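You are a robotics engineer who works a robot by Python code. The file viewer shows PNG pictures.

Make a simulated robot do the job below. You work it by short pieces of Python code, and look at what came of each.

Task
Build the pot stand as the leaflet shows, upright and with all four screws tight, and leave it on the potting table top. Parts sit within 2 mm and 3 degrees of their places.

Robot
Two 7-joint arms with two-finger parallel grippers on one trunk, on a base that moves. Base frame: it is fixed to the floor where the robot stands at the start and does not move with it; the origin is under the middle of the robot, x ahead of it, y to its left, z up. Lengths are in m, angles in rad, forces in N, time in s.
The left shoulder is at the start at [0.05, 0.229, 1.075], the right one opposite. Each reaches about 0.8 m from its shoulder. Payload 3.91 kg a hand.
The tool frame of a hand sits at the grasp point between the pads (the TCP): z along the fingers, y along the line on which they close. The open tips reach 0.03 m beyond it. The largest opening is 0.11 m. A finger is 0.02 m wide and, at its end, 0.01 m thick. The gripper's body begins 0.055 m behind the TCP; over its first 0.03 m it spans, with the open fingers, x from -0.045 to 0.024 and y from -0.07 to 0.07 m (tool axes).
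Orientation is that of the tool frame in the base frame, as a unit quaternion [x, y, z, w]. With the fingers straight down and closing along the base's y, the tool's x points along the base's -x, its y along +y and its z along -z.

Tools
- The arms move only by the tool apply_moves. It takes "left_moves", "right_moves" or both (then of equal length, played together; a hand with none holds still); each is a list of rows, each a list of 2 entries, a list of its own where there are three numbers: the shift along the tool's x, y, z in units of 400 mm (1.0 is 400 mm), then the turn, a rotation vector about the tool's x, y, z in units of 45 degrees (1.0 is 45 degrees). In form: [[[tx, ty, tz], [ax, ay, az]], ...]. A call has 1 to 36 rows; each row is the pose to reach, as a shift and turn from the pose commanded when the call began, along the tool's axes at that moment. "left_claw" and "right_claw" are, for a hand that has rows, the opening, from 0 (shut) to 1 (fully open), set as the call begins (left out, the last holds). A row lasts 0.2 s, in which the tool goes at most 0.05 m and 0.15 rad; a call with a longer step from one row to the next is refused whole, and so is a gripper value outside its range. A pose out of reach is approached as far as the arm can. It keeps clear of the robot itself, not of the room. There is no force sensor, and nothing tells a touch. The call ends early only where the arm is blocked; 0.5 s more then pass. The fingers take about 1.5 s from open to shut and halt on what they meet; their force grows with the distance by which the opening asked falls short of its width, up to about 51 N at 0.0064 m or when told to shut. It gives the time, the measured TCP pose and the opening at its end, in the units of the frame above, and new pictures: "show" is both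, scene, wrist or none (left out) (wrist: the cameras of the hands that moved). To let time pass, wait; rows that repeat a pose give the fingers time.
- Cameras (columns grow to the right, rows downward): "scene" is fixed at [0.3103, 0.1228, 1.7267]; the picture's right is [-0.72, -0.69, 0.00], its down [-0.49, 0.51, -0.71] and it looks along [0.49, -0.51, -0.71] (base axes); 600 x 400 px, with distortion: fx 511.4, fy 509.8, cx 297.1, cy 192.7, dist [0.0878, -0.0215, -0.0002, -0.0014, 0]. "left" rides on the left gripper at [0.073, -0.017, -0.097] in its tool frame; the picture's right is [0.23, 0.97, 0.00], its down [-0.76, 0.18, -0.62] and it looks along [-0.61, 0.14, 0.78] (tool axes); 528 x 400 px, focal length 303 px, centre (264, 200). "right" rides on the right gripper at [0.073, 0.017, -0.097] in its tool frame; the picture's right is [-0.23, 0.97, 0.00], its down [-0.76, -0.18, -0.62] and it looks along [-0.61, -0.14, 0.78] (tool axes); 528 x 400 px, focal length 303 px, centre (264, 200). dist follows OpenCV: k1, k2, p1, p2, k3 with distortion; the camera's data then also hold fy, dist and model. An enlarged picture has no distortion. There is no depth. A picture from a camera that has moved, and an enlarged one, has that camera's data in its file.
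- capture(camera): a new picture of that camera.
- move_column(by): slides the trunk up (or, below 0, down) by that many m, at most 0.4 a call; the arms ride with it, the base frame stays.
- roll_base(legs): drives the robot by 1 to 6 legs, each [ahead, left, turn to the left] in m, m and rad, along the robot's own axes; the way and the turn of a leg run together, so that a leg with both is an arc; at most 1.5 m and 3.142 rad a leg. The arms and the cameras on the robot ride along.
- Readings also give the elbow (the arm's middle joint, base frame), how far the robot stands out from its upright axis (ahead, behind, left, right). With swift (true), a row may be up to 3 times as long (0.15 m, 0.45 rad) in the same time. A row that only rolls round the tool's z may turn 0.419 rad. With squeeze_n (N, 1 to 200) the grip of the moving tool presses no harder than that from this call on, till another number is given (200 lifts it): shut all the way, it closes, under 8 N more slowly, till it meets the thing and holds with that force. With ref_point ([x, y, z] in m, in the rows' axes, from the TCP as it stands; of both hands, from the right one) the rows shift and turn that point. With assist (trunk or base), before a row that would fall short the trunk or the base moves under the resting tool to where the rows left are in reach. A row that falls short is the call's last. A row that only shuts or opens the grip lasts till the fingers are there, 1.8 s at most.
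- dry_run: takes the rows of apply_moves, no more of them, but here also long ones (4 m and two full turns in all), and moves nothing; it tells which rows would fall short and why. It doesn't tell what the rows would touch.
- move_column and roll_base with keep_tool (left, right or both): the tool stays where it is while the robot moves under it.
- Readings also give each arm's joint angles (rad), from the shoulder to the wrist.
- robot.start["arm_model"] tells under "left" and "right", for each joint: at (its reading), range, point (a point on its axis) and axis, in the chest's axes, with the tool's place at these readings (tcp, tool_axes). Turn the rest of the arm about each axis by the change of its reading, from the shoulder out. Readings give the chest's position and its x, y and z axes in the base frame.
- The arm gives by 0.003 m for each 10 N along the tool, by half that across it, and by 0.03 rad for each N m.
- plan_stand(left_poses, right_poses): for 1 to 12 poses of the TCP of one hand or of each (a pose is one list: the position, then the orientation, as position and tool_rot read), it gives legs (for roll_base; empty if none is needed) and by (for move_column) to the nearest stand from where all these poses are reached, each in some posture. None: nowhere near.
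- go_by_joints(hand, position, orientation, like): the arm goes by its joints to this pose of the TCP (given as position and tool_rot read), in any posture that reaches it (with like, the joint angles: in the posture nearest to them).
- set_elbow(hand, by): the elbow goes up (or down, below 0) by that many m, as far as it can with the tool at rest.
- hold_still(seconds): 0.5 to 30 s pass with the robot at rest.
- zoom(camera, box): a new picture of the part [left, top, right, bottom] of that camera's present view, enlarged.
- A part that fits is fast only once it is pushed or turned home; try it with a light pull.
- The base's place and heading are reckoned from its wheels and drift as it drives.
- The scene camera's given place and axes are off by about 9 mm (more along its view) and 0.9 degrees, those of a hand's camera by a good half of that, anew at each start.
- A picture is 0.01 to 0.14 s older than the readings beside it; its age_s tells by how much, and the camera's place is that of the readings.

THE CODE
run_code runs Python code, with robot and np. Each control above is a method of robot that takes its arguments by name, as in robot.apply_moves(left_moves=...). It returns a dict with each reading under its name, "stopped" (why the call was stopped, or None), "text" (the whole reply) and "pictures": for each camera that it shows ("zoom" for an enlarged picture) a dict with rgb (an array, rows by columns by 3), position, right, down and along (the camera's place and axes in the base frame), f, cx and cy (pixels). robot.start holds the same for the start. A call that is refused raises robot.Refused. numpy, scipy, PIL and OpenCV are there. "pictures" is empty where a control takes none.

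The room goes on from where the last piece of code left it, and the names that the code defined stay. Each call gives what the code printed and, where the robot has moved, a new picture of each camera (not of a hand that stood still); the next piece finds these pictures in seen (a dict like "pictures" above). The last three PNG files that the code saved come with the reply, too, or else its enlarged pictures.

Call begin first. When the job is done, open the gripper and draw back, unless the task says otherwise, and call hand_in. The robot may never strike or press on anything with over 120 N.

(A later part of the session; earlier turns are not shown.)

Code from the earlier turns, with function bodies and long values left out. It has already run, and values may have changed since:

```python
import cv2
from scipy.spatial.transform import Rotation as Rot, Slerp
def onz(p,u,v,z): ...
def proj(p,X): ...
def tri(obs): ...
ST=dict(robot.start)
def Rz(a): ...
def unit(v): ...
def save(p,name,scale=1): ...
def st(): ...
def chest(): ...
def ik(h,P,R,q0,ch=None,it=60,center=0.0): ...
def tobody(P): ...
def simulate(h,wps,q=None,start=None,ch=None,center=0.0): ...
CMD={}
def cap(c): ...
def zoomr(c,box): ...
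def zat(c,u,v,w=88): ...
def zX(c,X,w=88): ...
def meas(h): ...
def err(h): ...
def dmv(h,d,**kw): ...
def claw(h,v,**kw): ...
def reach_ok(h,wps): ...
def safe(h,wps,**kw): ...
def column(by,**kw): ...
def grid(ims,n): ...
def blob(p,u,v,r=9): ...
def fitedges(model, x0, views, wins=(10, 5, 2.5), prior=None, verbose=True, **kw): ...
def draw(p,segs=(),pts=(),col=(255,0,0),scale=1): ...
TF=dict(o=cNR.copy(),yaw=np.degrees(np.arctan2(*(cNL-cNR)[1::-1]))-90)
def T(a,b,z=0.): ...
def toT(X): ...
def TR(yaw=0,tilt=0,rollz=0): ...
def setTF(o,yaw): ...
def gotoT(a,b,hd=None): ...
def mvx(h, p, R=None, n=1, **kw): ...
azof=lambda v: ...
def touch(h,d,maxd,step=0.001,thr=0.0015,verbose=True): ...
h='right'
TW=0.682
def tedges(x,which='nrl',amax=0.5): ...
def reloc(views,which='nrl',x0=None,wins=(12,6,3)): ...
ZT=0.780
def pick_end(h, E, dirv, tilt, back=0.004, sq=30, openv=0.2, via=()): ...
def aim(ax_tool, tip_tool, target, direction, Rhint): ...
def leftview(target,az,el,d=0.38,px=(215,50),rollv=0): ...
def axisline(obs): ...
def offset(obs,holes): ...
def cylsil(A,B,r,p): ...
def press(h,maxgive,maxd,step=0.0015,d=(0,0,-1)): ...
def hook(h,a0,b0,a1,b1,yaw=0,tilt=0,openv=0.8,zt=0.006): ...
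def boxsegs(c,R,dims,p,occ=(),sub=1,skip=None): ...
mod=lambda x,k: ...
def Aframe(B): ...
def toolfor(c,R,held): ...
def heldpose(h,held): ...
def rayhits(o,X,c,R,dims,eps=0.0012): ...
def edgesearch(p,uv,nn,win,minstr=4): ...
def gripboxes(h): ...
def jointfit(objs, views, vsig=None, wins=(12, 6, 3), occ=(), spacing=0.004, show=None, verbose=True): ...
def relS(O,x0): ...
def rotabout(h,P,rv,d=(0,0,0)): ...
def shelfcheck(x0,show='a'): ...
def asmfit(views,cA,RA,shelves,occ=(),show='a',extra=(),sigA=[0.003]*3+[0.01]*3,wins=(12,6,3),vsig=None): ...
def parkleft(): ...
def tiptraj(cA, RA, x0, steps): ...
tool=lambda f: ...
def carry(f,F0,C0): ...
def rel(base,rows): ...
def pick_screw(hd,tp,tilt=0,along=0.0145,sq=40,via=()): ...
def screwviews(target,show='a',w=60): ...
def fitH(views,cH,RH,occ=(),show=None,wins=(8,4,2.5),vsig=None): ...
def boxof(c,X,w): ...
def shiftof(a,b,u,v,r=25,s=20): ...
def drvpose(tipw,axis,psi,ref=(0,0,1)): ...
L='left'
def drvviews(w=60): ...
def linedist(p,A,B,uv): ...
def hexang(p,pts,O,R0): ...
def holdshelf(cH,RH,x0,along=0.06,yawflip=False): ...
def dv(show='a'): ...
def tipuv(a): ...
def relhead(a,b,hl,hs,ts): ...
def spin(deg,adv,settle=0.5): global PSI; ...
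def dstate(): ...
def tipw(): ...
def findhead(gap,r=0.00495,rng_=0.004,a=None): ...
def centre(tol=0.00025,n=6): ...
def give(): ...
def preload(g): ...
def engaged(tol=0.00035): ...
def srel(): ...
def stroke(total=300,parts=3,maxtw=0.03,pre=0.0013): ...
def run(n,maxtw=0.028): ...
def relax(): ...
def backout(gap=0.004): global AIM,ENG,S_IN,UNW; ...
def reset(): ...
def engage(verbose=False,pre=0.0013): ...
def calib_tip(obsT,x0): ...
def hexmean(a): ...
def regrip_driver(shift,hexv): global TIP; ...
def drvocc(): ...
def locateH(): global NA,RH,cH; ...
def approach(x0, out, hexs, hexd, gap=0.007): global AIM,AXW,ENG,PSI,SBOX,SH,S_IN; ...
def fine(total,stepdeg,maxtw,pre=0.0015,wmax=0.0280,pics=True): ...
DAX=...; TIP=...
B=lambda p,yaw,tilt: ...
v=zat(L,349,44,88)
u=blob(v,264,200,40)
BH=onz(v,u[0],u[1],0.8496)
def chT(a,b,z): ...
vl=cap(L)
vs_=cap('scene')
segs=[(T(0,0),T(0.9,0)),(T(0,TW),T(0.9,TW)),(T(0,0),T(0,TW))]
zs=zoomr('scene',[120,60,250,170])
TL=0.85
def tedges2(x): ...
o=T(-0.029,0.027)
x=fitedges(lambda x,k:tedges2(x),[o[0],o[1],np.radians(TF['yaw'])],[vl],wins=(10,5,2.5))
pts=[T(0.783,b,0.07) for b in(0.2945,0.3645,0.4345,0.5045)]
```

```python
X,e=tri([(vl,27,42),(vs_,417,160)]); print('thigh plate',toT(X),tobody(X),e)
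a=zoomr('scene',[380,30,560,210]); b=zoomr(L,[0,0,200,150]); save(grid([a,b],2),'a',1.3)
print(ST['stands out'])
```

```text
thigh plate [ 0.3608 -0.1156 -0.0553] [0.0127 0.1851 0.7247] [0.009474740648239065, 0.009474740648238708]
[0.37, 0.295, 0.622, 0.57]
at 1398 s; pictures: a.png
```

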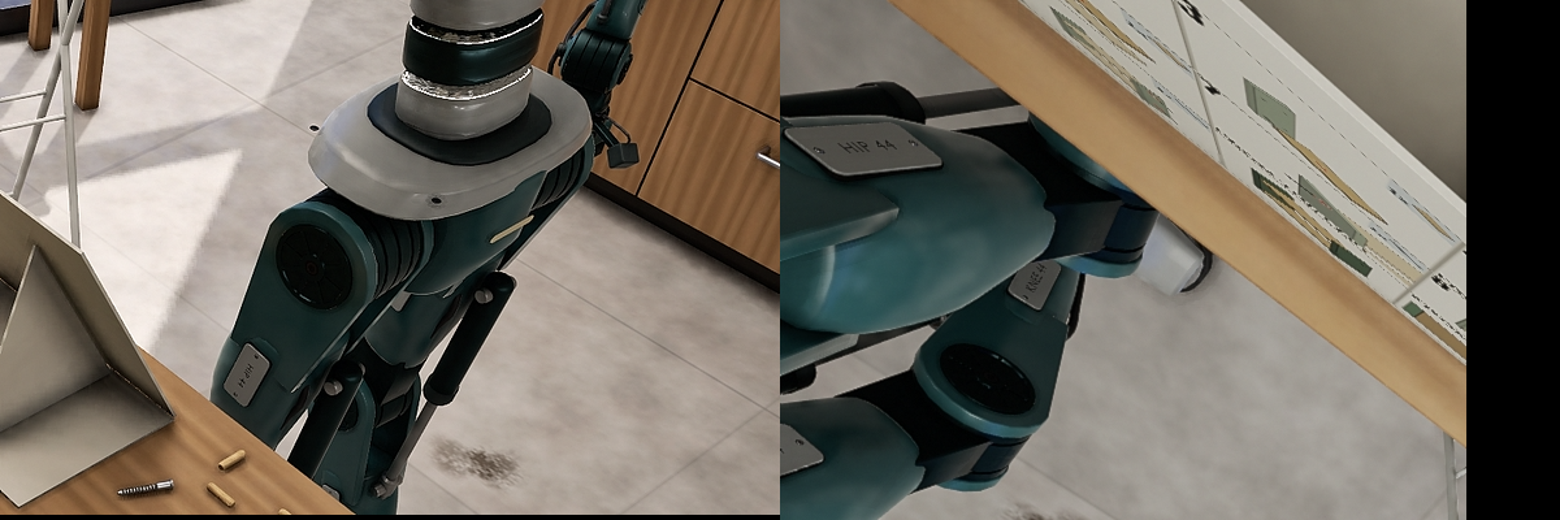

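```python
vr=cap(h)
print('foot R',toT(onz(vr,403,138,0.0)))
print('foot scene',toT(onz(a,314/1.3,128/1.3,0.0)))
print('rack foot left cam',toT(onz(vl,197,158,0.0)))
# look around with the right hand camera
p0,R0=CMD[h]
w=[(p0+[0,0,0.0],Rz(0)@Rot.from_rotvec(Rz(TF['yaw'])@[0,-np.radians(60),0]).as_matrix()@R0)]
print(reach_ok(h,w))
save(grid([vr,zoomr('scene',[180,0,420,160])],2),'a',1.3)
```

```text
foot R [ 0.7885 -0.369  -0.78  ]
foot scene [ 1.3376 -1.5481 -0.78  ]
rack foot left cam [ 0.9147 -0.5324 -0.78  ]
(True, 'every row is in reach')
at 1398 s; pictures: scene, a.png
```

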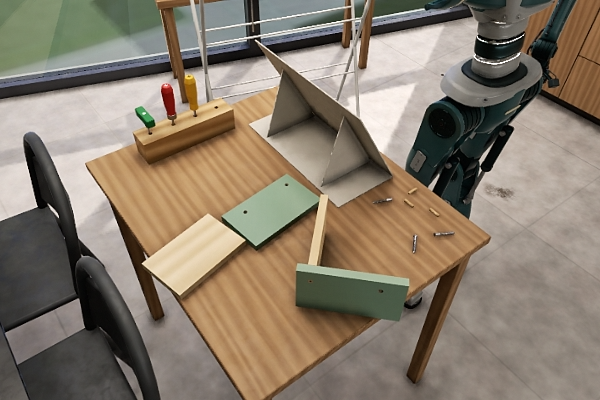

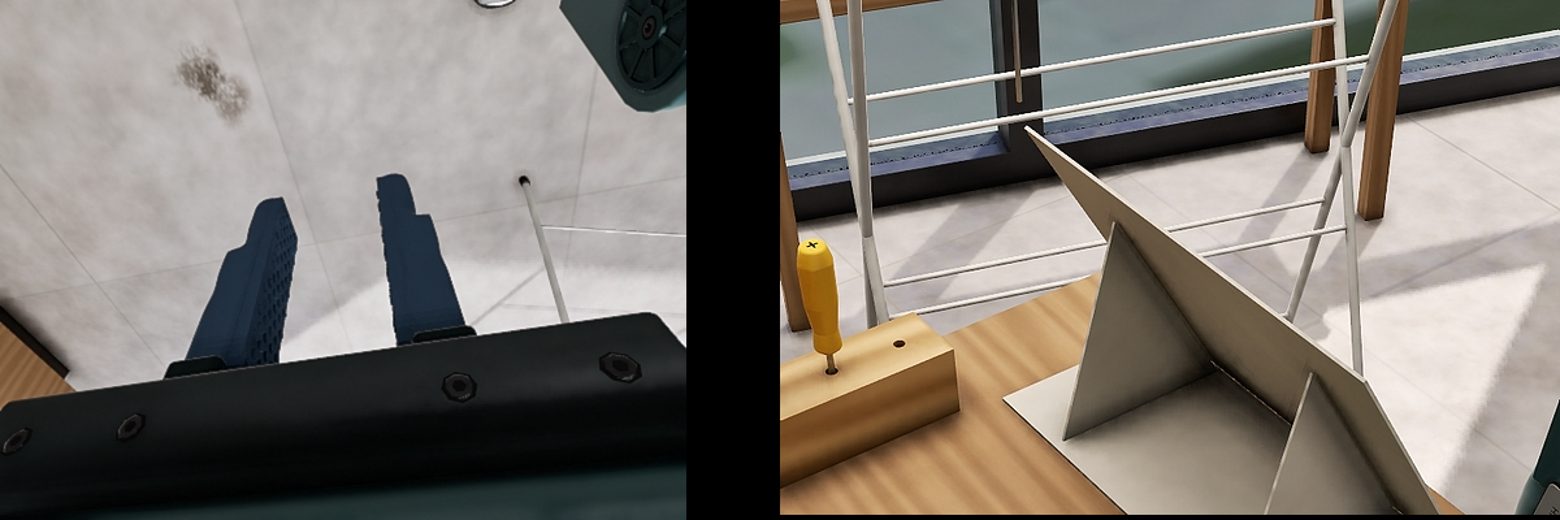

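```python
r=gotoT(0.42,-0.265); print(r.get('stopped'))
if not r.get('stopped'): r=gotoT(0.48,-0.243); print(r.get('stopped'))
print(toT([*ST['robot x, y, heading'][:2],0]),toT(ST['left_elbow']),toT(tipw()))
```

```text
None
None
[ 0.4782 -0.2466 -0.78  ] [0.5064 0.2807 0.5779] [0.7902 0.2977 0.3355]
at 1401 s; pictures: scene, right, left
```

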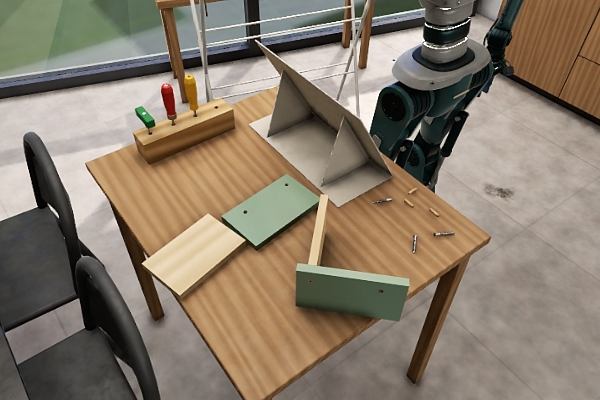

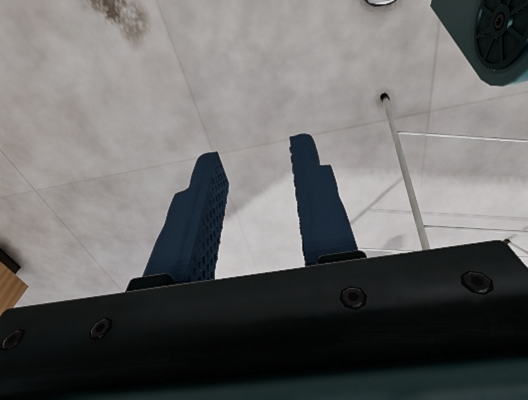

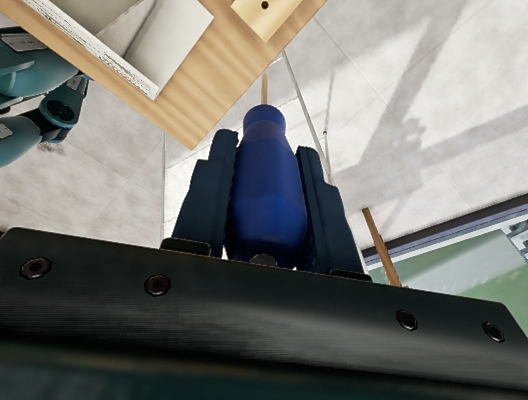

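```python
def vpose(tip,yaw):
    R=TR(yaw); R=aim(DAX,TIP,tip,[0,0,-1],R); return R
def holeuv(X,w=88,r=45):
    v=zX(L,X,w); u=proj(v,X); 
    g=cv2.GaussianBlur(v['rgb'].astype(np.float32).mean(2),(0,0),6); H,W=g.shape
    yy,xx=np.mgrid[:H,:W]; g[np.hypot(xx-u[0],yy-u[1])>90]=999; j=np.unravel_index(np.argmin(g),g.shape); return v,j[::-1]
safe(L,[vpose([*T(0.74,0.30)[:2],1.0],-60)]); print(toT(ST['left_elbow']))
v1=zX(L,T(0.777,0.313,0.07),88)
safe(L,[vpose([*T(0.777,0.313)[:2],0.905],-76)]); print(toT(ST['left_elbow']))
v2=zX(L,T(0.777,0.313,0.07),88)
save(grid([v1,v2],2),'a')
```

```text
[0.4454 0.2635 0.5985]
[0.4919 0.2861 0.5587]
at 1405 s; pictures: scene, left, a.png
```

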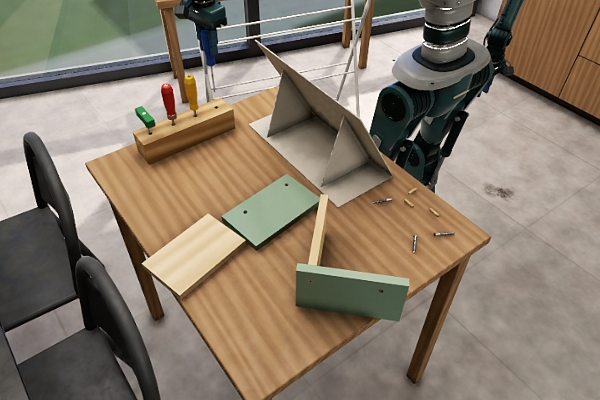

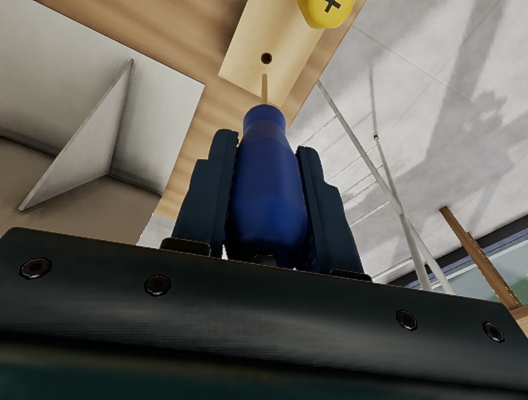

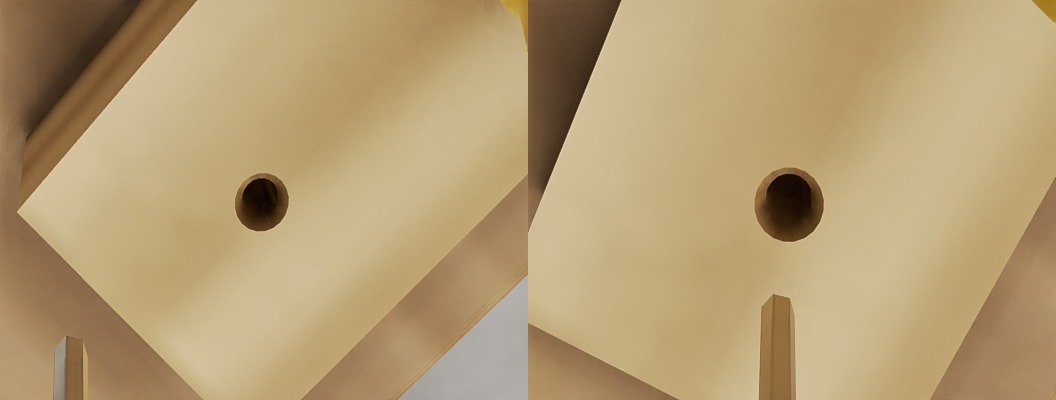

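```python
X,e=tri([(v1,261.5,202),(v2,261,204.5)]); print(X,toT(X),e)
BH=onz(v2,261,204.5,0.8496); print(toT(BH),toT(onz(v1,261.5,202,0.8496)))
mvx(L,*vpose(BH+[0,0,0.005],-76),step=0.015)
a=zX(L,BH,66); b=zX('scene',T(0.783,0.2945,0.07),50); save(grid([a,b],2),'a'); print(tipw()-BH)
```

```text
[ 1.2963 -0.5616  0.8453] [0.7776 0.3114 0.0653] [0.00011442438777901945, 0.00011442438777883084]
[0.7771 0.3124 0.0696] [0.7768 0.3118 0.0696]
[ 0.0012 -0.0004  0.0058]
at 1407 s; pictures: scene, left, a.png
```

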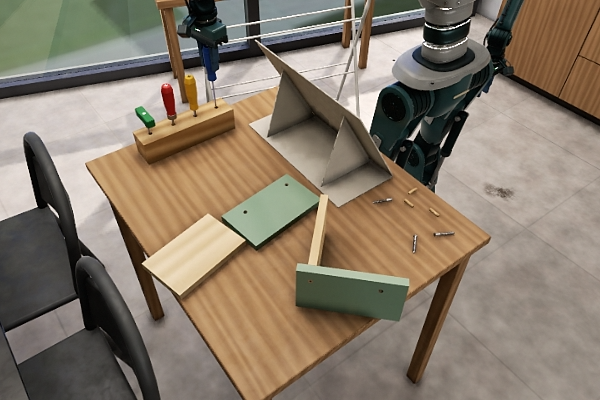

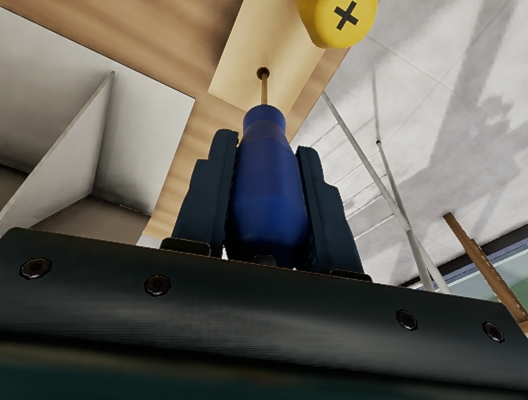

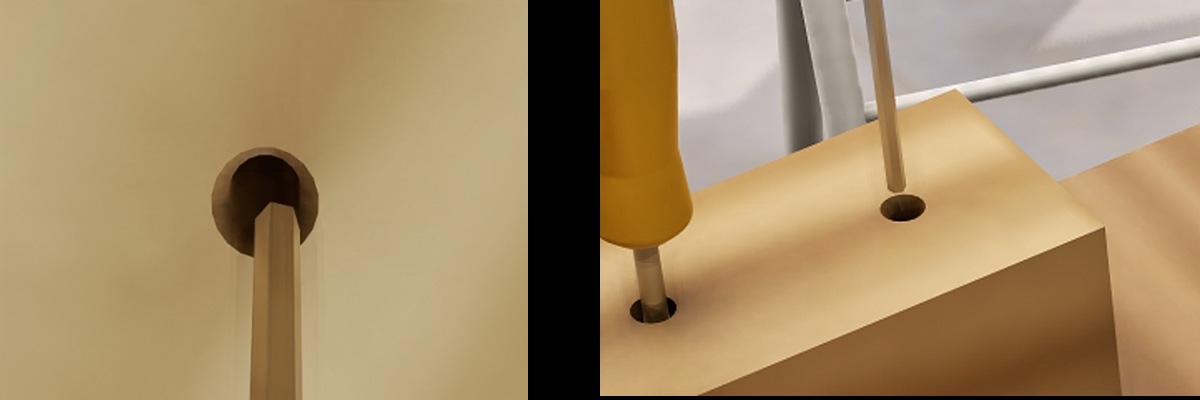

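```python
dmv(L,[-0.0013,0.0002,0]); 
for k in range(8):
    dmv(L,[0,0,-0.006],step=0.003); e=err(L)[0]; print(round(tipw()[2],4),np.round(e,1))
    if e[2]>3.0: break
e,ok=touch(L,[0,0,-1],0.03,step=0.002,thr=0.0012); print(ok,meas(L)[0],tipw())
save(grid([cap(L),zX('scene',T(0.783,0.2945,0.13),160)],2),'a')
```

```text
0.8499 [ 0.3 -0.8  0.2]
0.8436 [ 0.2 -1.3 -0.1]
0.838 [-0.3 -1.1  0.2]
0.8315 [-0.3 -0.4 -0.2]
0.8253 [-0.8 -0.3 -0.4]
0.8192 [ 0.2 -0.4 -0.5]
0.8141 [-0.4 -0.9  0.4]
0.8076 [-0.3 -0.2 -0.1]
touch [-0.0, 0.1, -0.5, -0.4, 0.1, -0.8, -0.4, -0.2, -0.2, -0.2, 0.1, 2.1] at [ 1.2951 -0.5613  0.9395]
True [ 1.2951 -0.5613  0.9395] [ 1.295  -0.5603  0.7857]
at 1432 s; pictures: scene, left, a.png
```

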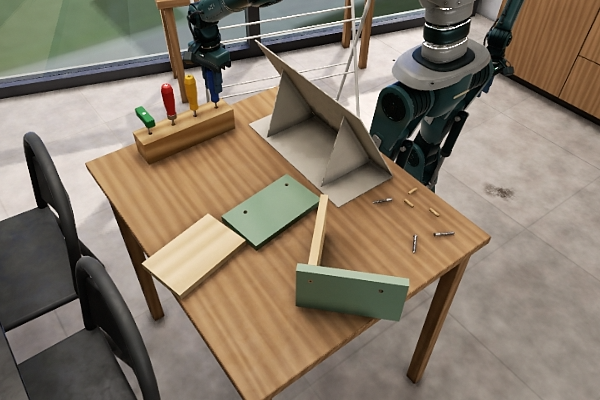

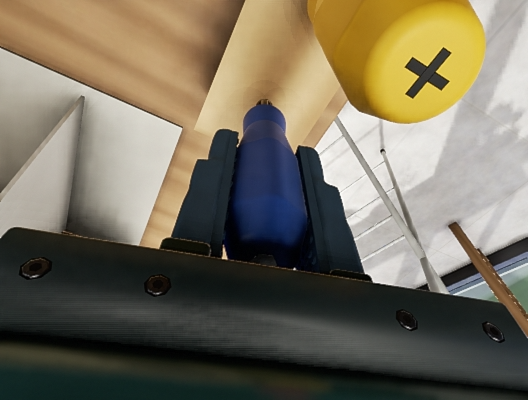

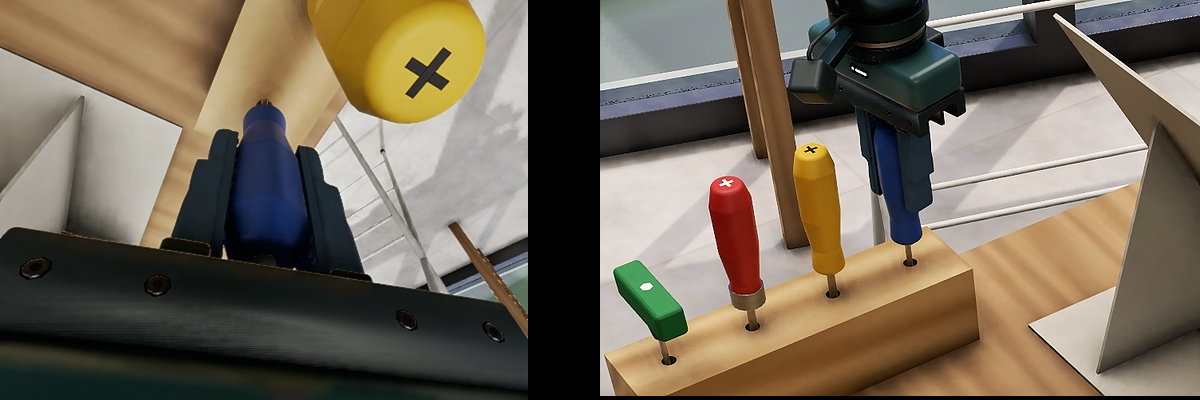

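```python
dmv(L,[0,0,0.0018]); claw(L,0.30); claw(L,0.5); dmv(L,[0,0,0.11],step=0.02)
GH=T(0.7765,0.522,0.0696)
w=[(T(0.76,0.42,0.30),TR(-90,0))]; print(reach_ok(L,w)); safe(L,w,claw=1.0)
g1=zX(L,GH+[0,0,0.05],200)
w=[(T(0.70,0.50,0.28),TR(-30,15))]; print(reach_ok(L,w)); safe(L,w)
g2=zX(L,GH+[0,0,0.05],200)
save(grid([g1,g2],2),'a',1.4); st()
```

```text
(True, 'every row is in reach')
(True, 'every row is in reach')
left [ 1.2471 -0.3634  1.0585] [ 0.326  0.936 -0.043  0.123] 0.1097 [ 0.777  1.827 -1.314  0.974  2.306 -1.236 -1.511] [1.0085, -0.5425, 1.3239]
right [ 0.9119 -1.4523  0.6796] [ 0.074  0.997 -0.002 -0.001] 0.0326 [ 0.368  1.143 -2.054  1.693 -0.148 -0.529  1.894] [0.9393, -1.5811, 1.1428]
base [0.9181, -1.0695, -0.147] chest [0.9199, -1.0695, 1.2782] out [0.295, 0.295, 0.822, 0.571] t 1442.2
at 1442 s; pictures: scene, left, a.png
```

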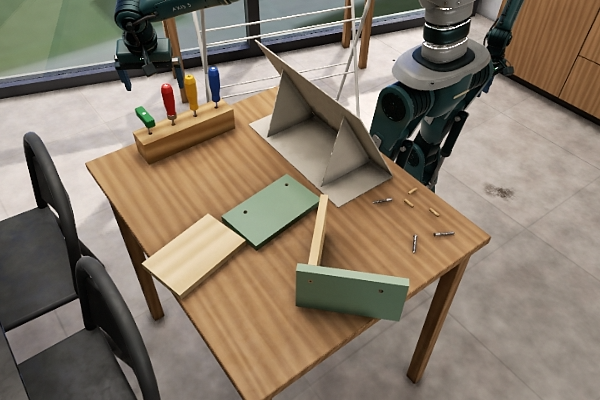

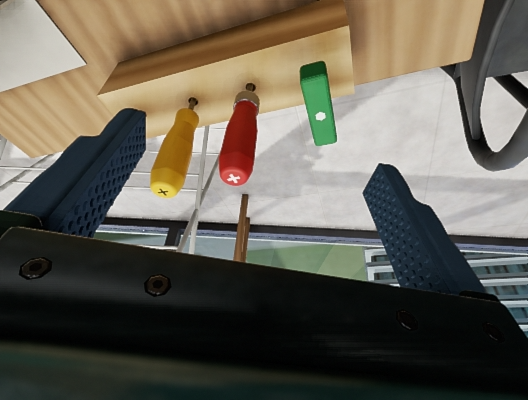

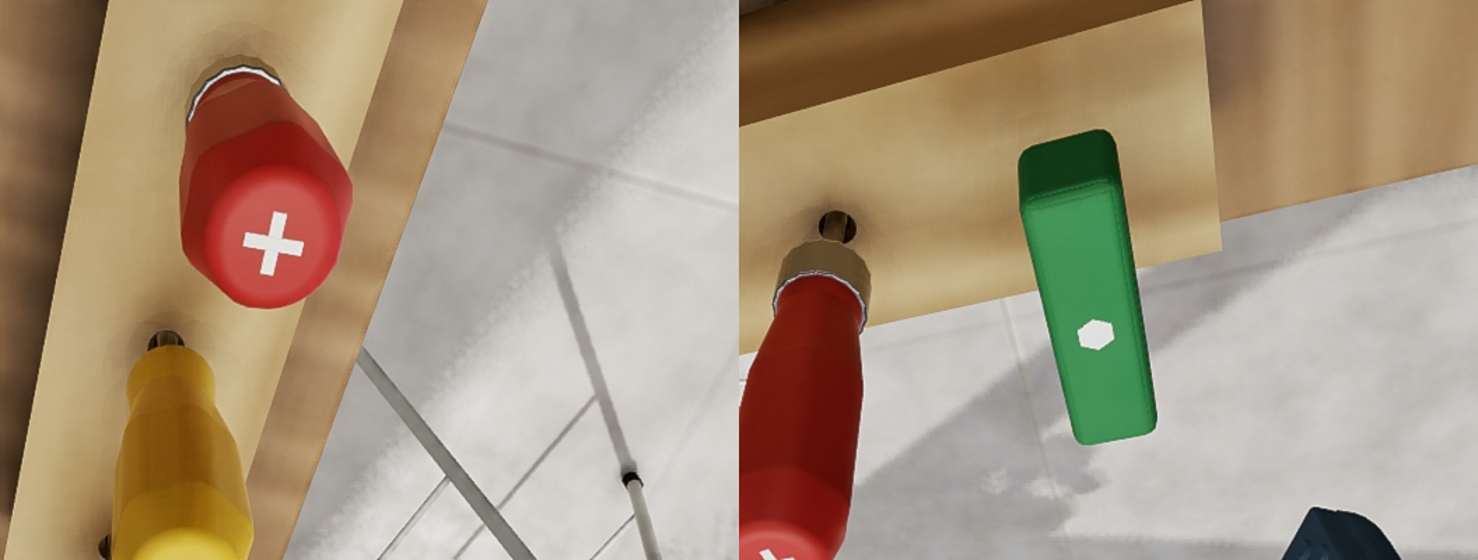

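```python
w=[(T(0.77,0.51,0.26),TR(-90,0))]; print(reach_ok(L,w)); safe(L,w)
g3=zX(L,GH+[0,0,0.05],200)
save(grid([g2,g3],2),'a',1.4); st()
print(toT(onz(g2,(1095-739)/1.4,334/1.4,0.905)))
```

```text
(True, 'every row is in reach')
left [ 1.3177 -0.3641  1.0393] [ 0.757  0.654  0.    -0.001] 0.1097 [ 0.859  1.501 -0.974  0.764  1.62  -1.461 -2.325] [1.0829, -0.5526, 1.2601]
right [ 0.9119 -1.4523  0.6796] [ 0.074  0.997 -0.002 -0.001] 0.0326 [ 0.368  1.143 -2.054  1.693 -0.148 -0.529  1.894] [0.9393, -1.5811, 1.1428]
base [0.9181, -1.0695, -0.147] chest [0.9199, -1.0695, 1.2782] out [0.359, 0.295, 0.857, 0.571] t 1444.9
[0.7873 0.5166 0.125 ]
at 1445 s; pictures: scene, left, a.png
```

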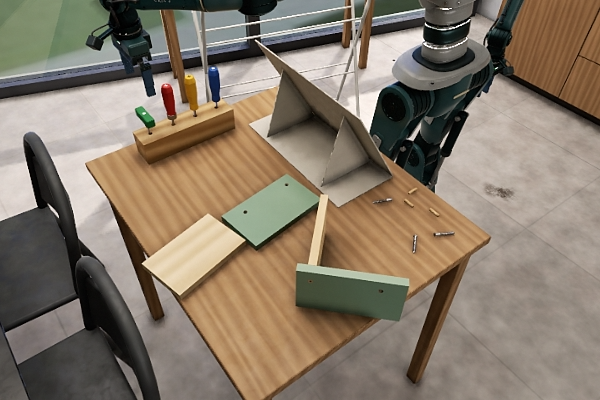

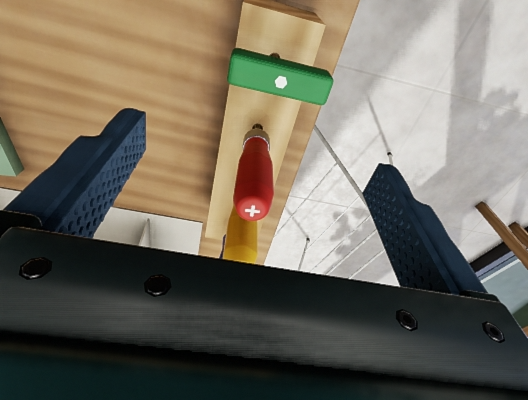

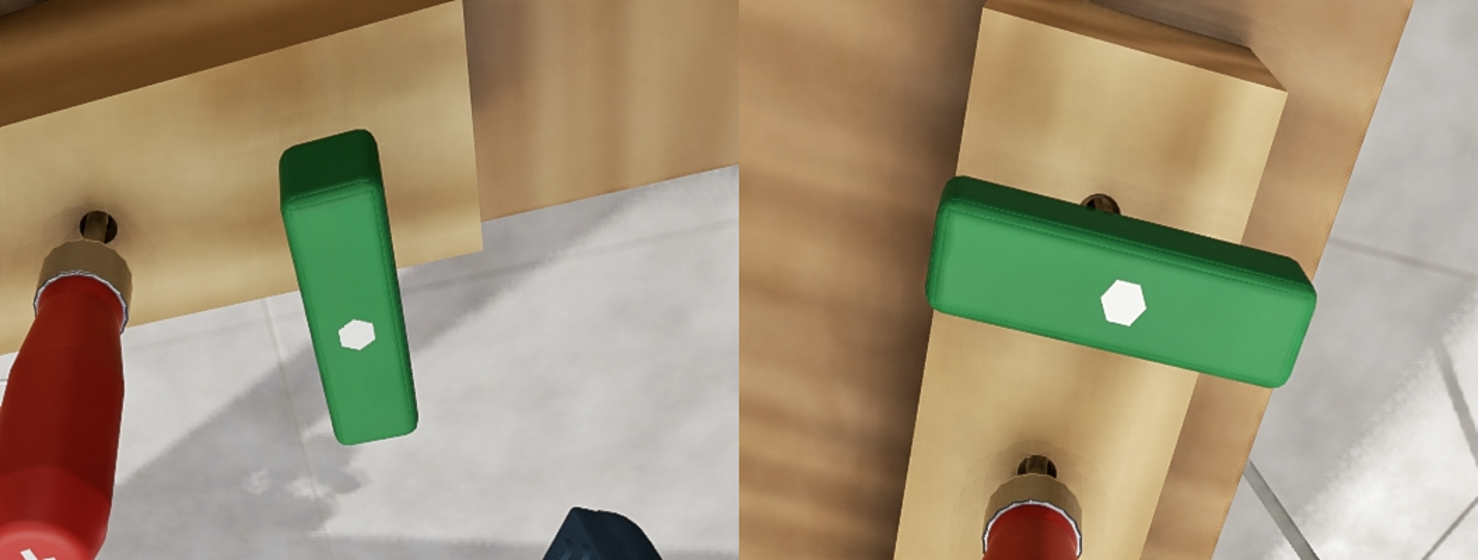

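```python
GTOP,e=tri([(g2,356/1.4,334/1.4),(g3,385/1.4,302/1.4)]); print('top',GTOP,toT(GTOP),e)
GH=onz(g3,(1101-739)/1.4,213/1.4,0.8496); print('hole',toT(GH))
RHL,e=tri([(g2,98/1.4,227/1.4),(g3,(1036-739)/1.4,470/1.4)]); print('red hole',toT(RHL),e)
vl=cap(L); RT=onz(vl,252,210,0.98); print('red top @0.98',toT(RT))
X,e=tri([(vl,252,210),(g1,273/1.4,243/1.4)]); print('red top',toT(X),e); RT=X
def barsegs(x):
    c=x[:3]; R=Rot.from_rotvec(x[3:6]).as_matrix(); return c,R
O,V=jointfit([dict(c=GTOP-[0,0,0.010],R=Rz(TF['yaw']),dims=[0.078,0.019,0.018],sig=[0.002]*3+[0.03,0.03,0.05])],[g2,g3],show='a',wins=(16,8,4),spacing=0.002)
print(toT(O[0][0]),np.degrees(Rot.from_matrix(Rz(-TF['yaw'])@O[0][1]).as_rotvec()))
zt=GTOP[2]-0.002
for nm,pp in(('near long edge',[(940,310),(1270,387)]),('far long edge',[(950,197),(1305,287)]),('ends',[(932,250),(1305,338)])):
    P=[toT(onz(g3,(u-739)/1.4,v/1.4,zt)) for u,v in pp]; print(nm,np.round(P,4),azof(P[1]-P[0]))
```

```text
top [ 1.3294 -0.3583  0.9137] [0.7804 0.5173 0.1337] [6.291729419306278e-05, 6.291729419322056e-05]
hole [0.7773 0.5172 0.0696]
red hole [0.7769 0.4475 0.0675] [0.0003221454346321665, 0.0003221454346323252]
red top @0.98 [0.7757 0.4499 0.2   ]
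red top [0.7763 0.4455 0.1948] [0.0001970440722395799, 0.00019704407223920448]
joint n 257 med 0.56 inl 0.63
[0.7783 0.5193 0.1329] [3.7033 0.6009 0.2056]
near long edge [[0.7456 0.5067 0.1317]
 [0.8145 0.5073 0.1317]] 0.43956568692196646
far long edge [[0.744  0.5276 0.1317]
 [0.8142 0.5278 0.1317]] 0.13296033487681527
ends [[0.7422 0.5175 0.1317]
 [0.8178 0.5184 0.1317]] 0.6841851766393643
at 1445 s; pictures: a.png
```

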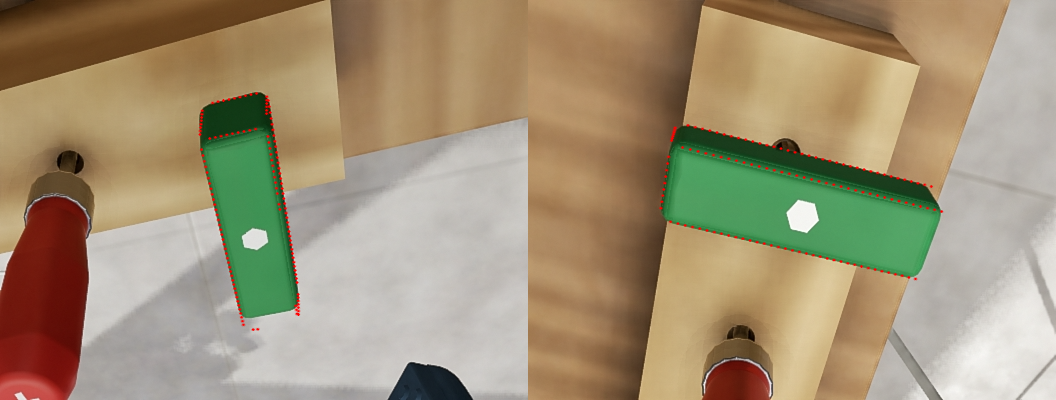

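```python
column(-0.06,keep_tool='left'); st()
G=T(0.7785,0.5173); G[2]=0.900; Rg=TR(-89.6)
w=[(G+[0,0,0.09],Rg),(G,Rg)]; print(reach_ok(L,w),simulate(L,w))
mvx(L,G+[0,0,0.10],Rg); a=cap(L)
mvx(L,G+[0,0,0.05],Rg,step=0.015); print(toT(ST['left_elbow']),err(L))
save(grid([cap(L),zX('scene',T(0.783,0.47,0.2),160)],2),'a',1.3)
```

```text
left [ 1.3177 -0.3641  1.039 ] [ 0.757  0.654  0.    -0.001] 0.1097 [ 1.002  1.518 -0.892  0.784  1.47  -1.63  -2.318] [1.0828, -0.5508, 1.2141]
right [ 0.9121 -1.4509  0.6214] [ 0.074  0.997 -0.002 -0.001] 0.0326 [ 0.363  1.138 -2.047  1.684 -0.148 -0.525  1.894] [0.9394, -1.5812, 1.083]
base [0.9181, -1.0695, -0.147] chest [0.9198, -1.0686, 1.2189] out [0.359, 0.295, 0.857, 0.57] t 1446.9
(True, 'every row is in reach') (array([ 0.812 ,  1.293 , -0.9674,  0.4639,  1.6064, -1.3405, -2.4576]), np.float64(3.3616488317750644e-07), np.float64(0.4289776633304075))
[0.5929 0.2833 0.4019] (array([ 0.0917, -0.0428,  0.2278]), array([-2.2966,  1.8778, -3.022 ]))
at 1452 s; pictures: scene, right, left, a.png
```

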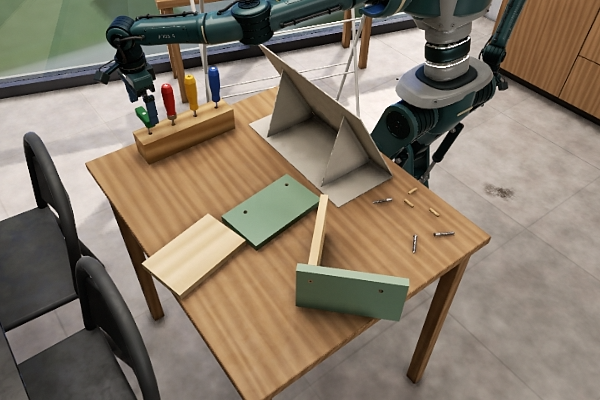

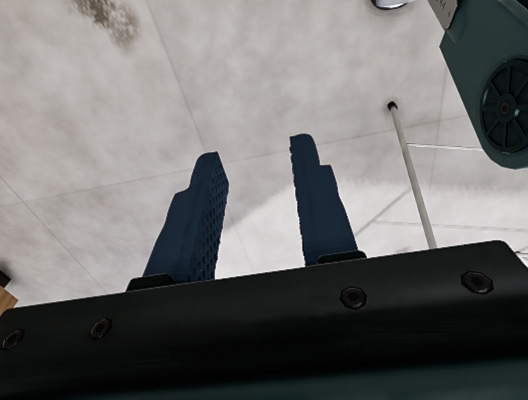

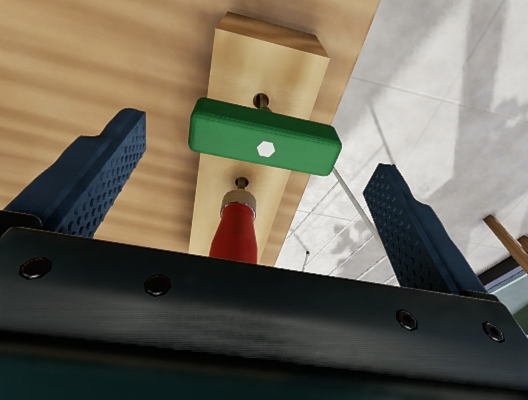

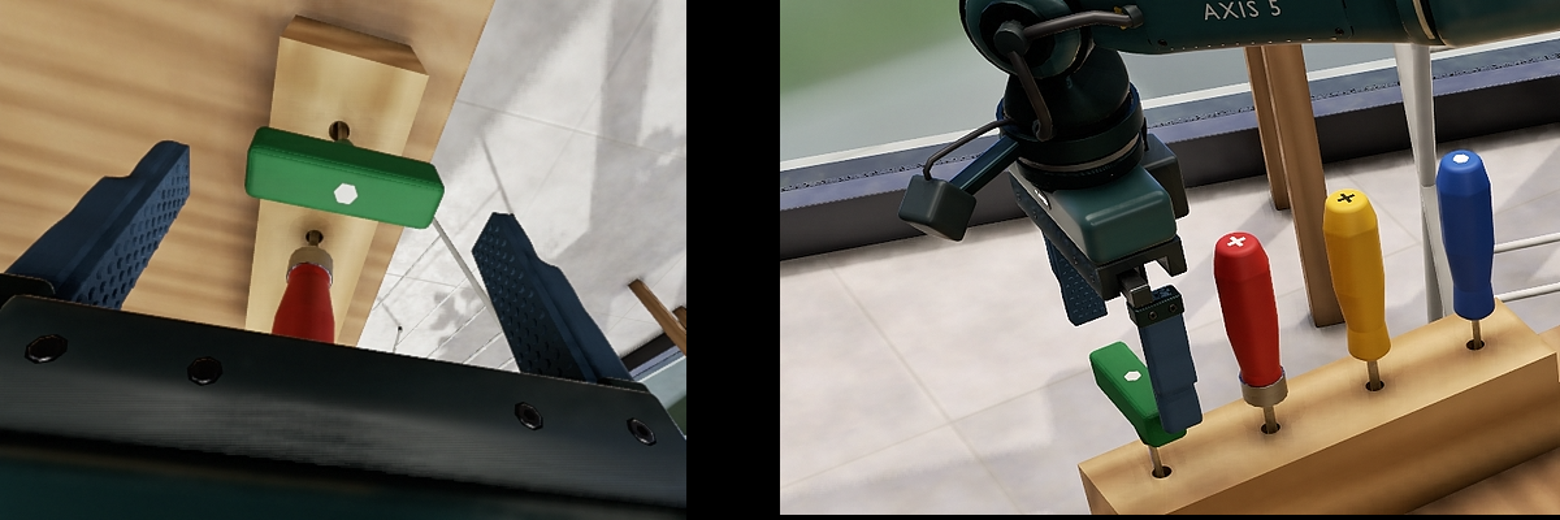

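```python
g4=cap(L); z4=zat(L,265,149,60)
m=z4['rgb'].min(2)>170; yy,xx=np.nonzero(m); sel=np.hypot(xx-264,yy-200)<110; u=(xx[sel].mean(),yy[sel].mean())
X,e=tri([(g2,356/1.4,334/1.4),(g3,385/1.4,302/1.4),(z4,*u)]); print(toT(X),e,toT(onz(z4,*u,0.9137)))
Xt=toT(onz(z4,*u,X[2])); GH2=toT(onz(g4,261,101,0.8496)); print(GH2)
G=T(0.7785,(Xt[1]*0.7+GH2[1]*0.3)); G[2]=0.900
mvx(L,G+[0,0,0.025],Rg,step=0.01); print(err(L))
mvx(L,G,Rg,step=0.006); print(err(L),meas(L)[0]-G)
b0=zX('scene',T(0.783,0.47,0.2),130)
w=claw(L,0,squeeze_n=20); w2=claw(L,0,squeeze_n=200); print(w,w2,err(L))
GRN_HOME=dict(tool=meas(L),hole=T(GH2[0],GH2[1],0.0696),TF=dict(TF),base=list(ST['robot x, y, heading']))
save(grid([b0,zX('scene',T(0.783,0.47,0.2),130)],2),'a',1.3)
```

```text
[0.7798 0.5174 0.1343] [0.00019618859989579512, 0.0004723362831801682, 0.0005623003502959312] [0.7794 0.5172 0.1337]
[0.776  0.5165 0.0696]
(array([-0.6692,  0.1691, -0.9621]), array([-4.5855,  0.806 , -4.1275]))
(array([-0.299 , -0.4843,  0.9542]), array([-1.8424, -2.6209, -1.1558])) [0.001  0.     0.0013]
0.076 0.0754 (array([-0.8107, -0.6916,  0.401 ]), array([-2.6698,  0.5306, -1.6697]))
at 1461 s; pictures: scene, left, a.png
```

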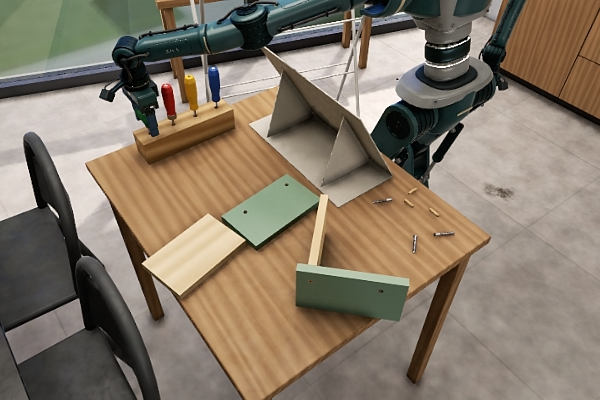

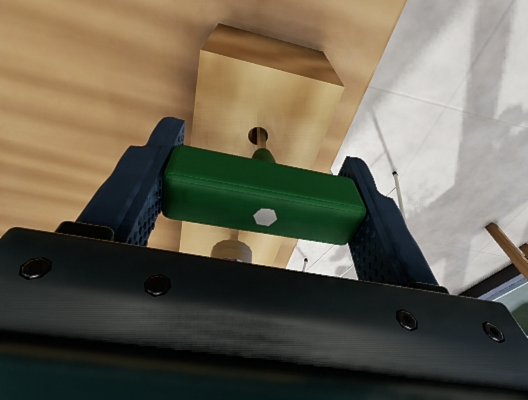

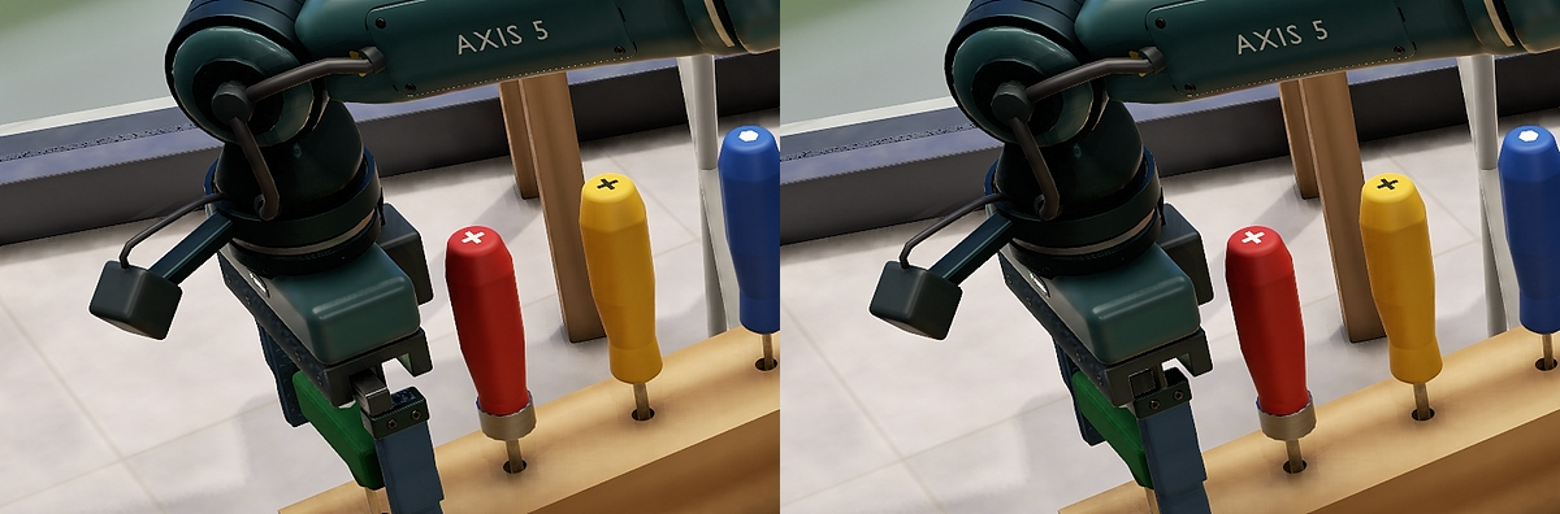

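```python
dmv(L,Rz(TF['yaw'])@[-0.001,0,0])
for k in range(5):
    dmv(L,[0,0,0.016],step=0.006); print(np.round(err(L)[0],1))
a=zat(L,264,110,88); dmv(L,[0,0,0.10],step=0.02)
save(grid([a,zat(L,264,110,88),zX('scene',T(0.783,0.49,0.2),130)],3),'a'); print(ST['left_grip_width'])
```

```text
[-1.3 -1.   0.5]
[-0.7 -0.1  0.9]
[-1.  -0.  -0.2]
[-0.7 -1.  -0.9]
[-0.8 -0.1 -0.6]
0.0753
at 1472 s; pictures: scene, left, a.png
```

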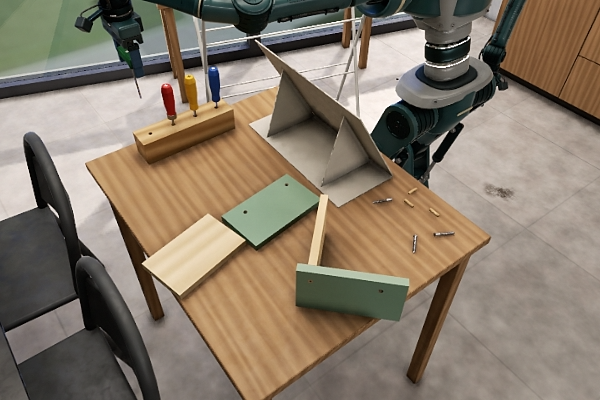

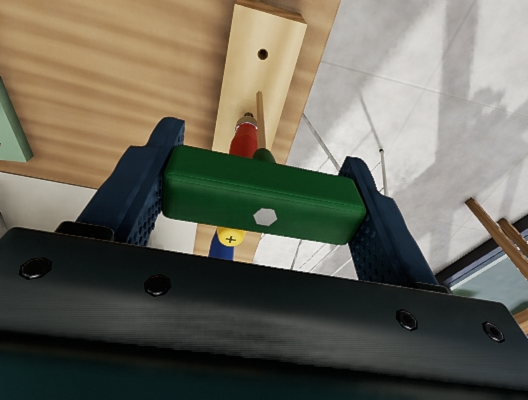

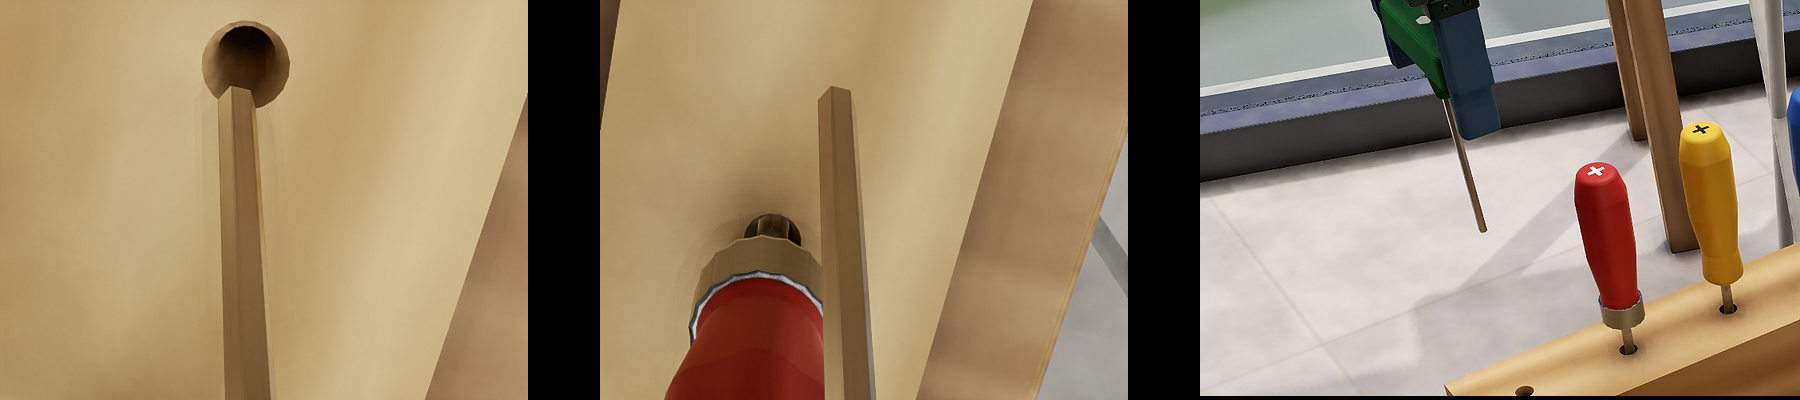

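```python
z=zat(L,261,110,66); zb=zat(L,261,130,66)
def prof(im,row,c0,c1,n=8):
    g=im[row-n:row+n].astype(float).mean(0)[c0:c1]; d=np.linalg.norm(np.gradient(g,axis=0),axis=1)
    pk=[(c0+i+0.5*(d[i-1]-d[i+1])/(d[i-1]-2*d[i]+d[i+1]),d[i]) for i in range(1,len(d)-1) if d[i]>d[i-1] and d[i]>=d[i+1] and d[i]>2.5]
    return [(round(float(a),1),round(float(b))) for a,b in pk]
print(z['f'],z['cx'],z['cy'])
for row in(80,120,160,220,380): print(row,prof(z['rgb'],row,200,320,3))
s1_=zX('scene',T(0.783,0.2945,0.08),30); u=proj(cap('scene'),tipw()); s2_=zat('scene',140,90,30)
save(grid([z,s1_,s2_],3),'a')
```

```text
2427.3 288.0 920.0
80 [(223.0, 3), (226.0, 51), (243.5, 15), (247.8, 7), (254.2, 3), (271.3, 54), (274.0, 6), (277.0, 7)]
120 [(227.0, 44), (244.1, 11), (249.9, 5), (255.8, 3), (270.9, 10), (273.8, 47), (279.7, 16)]
160 [(225.1, 3), (227.9, 34), (230.8, 3), (245.9, 8), (251.3, 4), (267.8, 3), (273.4, 5), (276.7, 41), (279.9, 6), (282.4, 17)]
220 [(229.4, 29), (232.1, 7), (233.5, 3), (245.2, 3), (248.1, 7), (277.2, 4), (280.7, 28), (284.2, 7), (286.5, 31)]
380 [(207.6, 3), (218.9, 3), (220.8, 3), (225.7, 10), (228.9, 12), (233.1, 23), (237.2, 6), (253.5, 3), (257.7, 18), (291.2, 36), (295.4, 4), (298.0, 45)]
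at 1472 s; pictures: a.png
```

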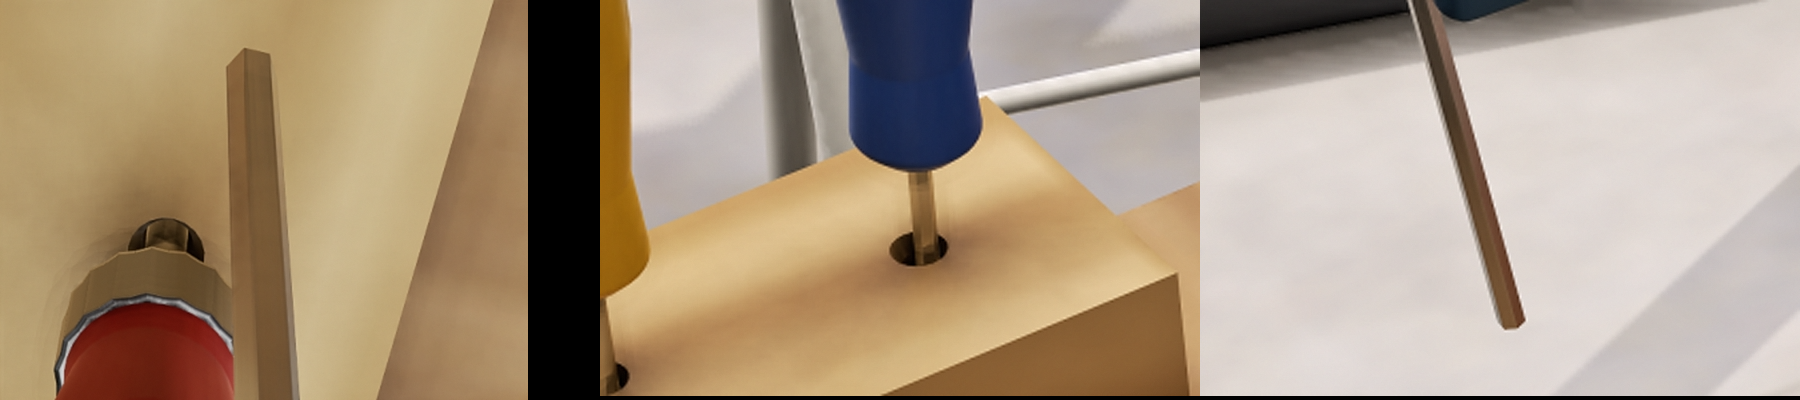

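```python
GRN_HOME['TF']=dict(TF)
TIP=np.array([0,-0.0035,0.115]); DAX=unit([0,-0.03,1])
w=[(T(0.76,0.48,0.36),TR(-75)),B([0.27,0.56,1.19],-60,0)]; print(reach_ok(L,w)); safe(L,w)
column(0.055); print(toT(tipw()),toT(ST['left_elbow']))
gotoT(0.42,-0.28); gotoT(0.15,-0.34); gotoT(-0.05,-0.375)
safe(L,[B([0.36,0.45,1.24],-30,15),B([0.40,0.30,1.22],0,25)])
safe(h,[B([0.2,-0.4,0.9],0,0),B([0.36,-0.30,1.15],0,0)]); st()
```

```text
(True, 'every row is in reach')
[0.74   0.3111 0.3516] [0.4607 0.2816 0.5495]
left [ 0.8188 -0.883   1.218 ] [ 0.07   0.974 -0.017  0.215] 0.0753 [ 1.129  1.175 -0.623  2.25   1.401 -1.841  0.901] [0.6289, -0.6364, 1.238]
right [ 0.694  -1.47    1.1511] [ 0.069  0.998 -0.002 -0.001] 0.0326 [ 1.445  1.269 -1.204  2.166  1.677 -1.798  0.902] [0.4685, -1.6568, 1.2699]
base [0.38, -1.1207, -0.144] chest [0.3831, -1.1195, 1.2783] out [0.421, 0.295, 0.582, 0.586] t 1490.2
at 1490 s; pictures: scene, right, left
```

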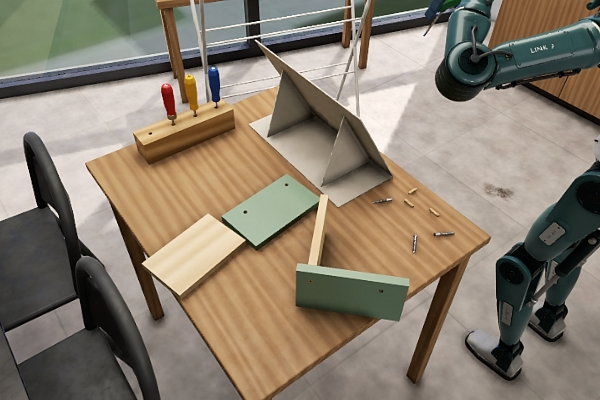

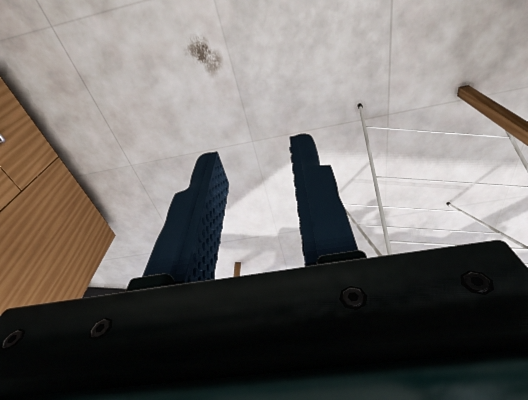

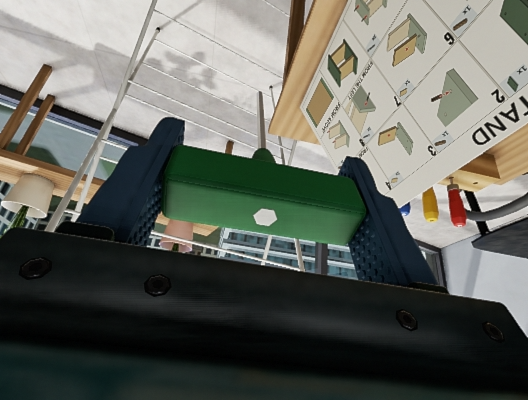

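```python
for a_,b_ in((-0.36,-0.375),(-0.36,0.10),(-0.46,0.25),(-0.52,0.56)):
    r=gotoT(a_,b_)
    if r.get('stopped'): break
print(toT([*ST['robot x, y, heading'][:2],0]),ST['robot x, y, heading'])
vr=cap(h); vl=cap(L)
segs=tedges([TF['o'][0],TF['o'][1],np.radians(TF['yaw'])])
save(grid([draw(vr,segs),draw(vl,segs)],2),'a',1.3)
```

```text
[-0.5201  0.5679 -0.78  ] [0.0505, -0.1169, -0.139]
at 1505 s; pictures: scene, right, left, a.png
```

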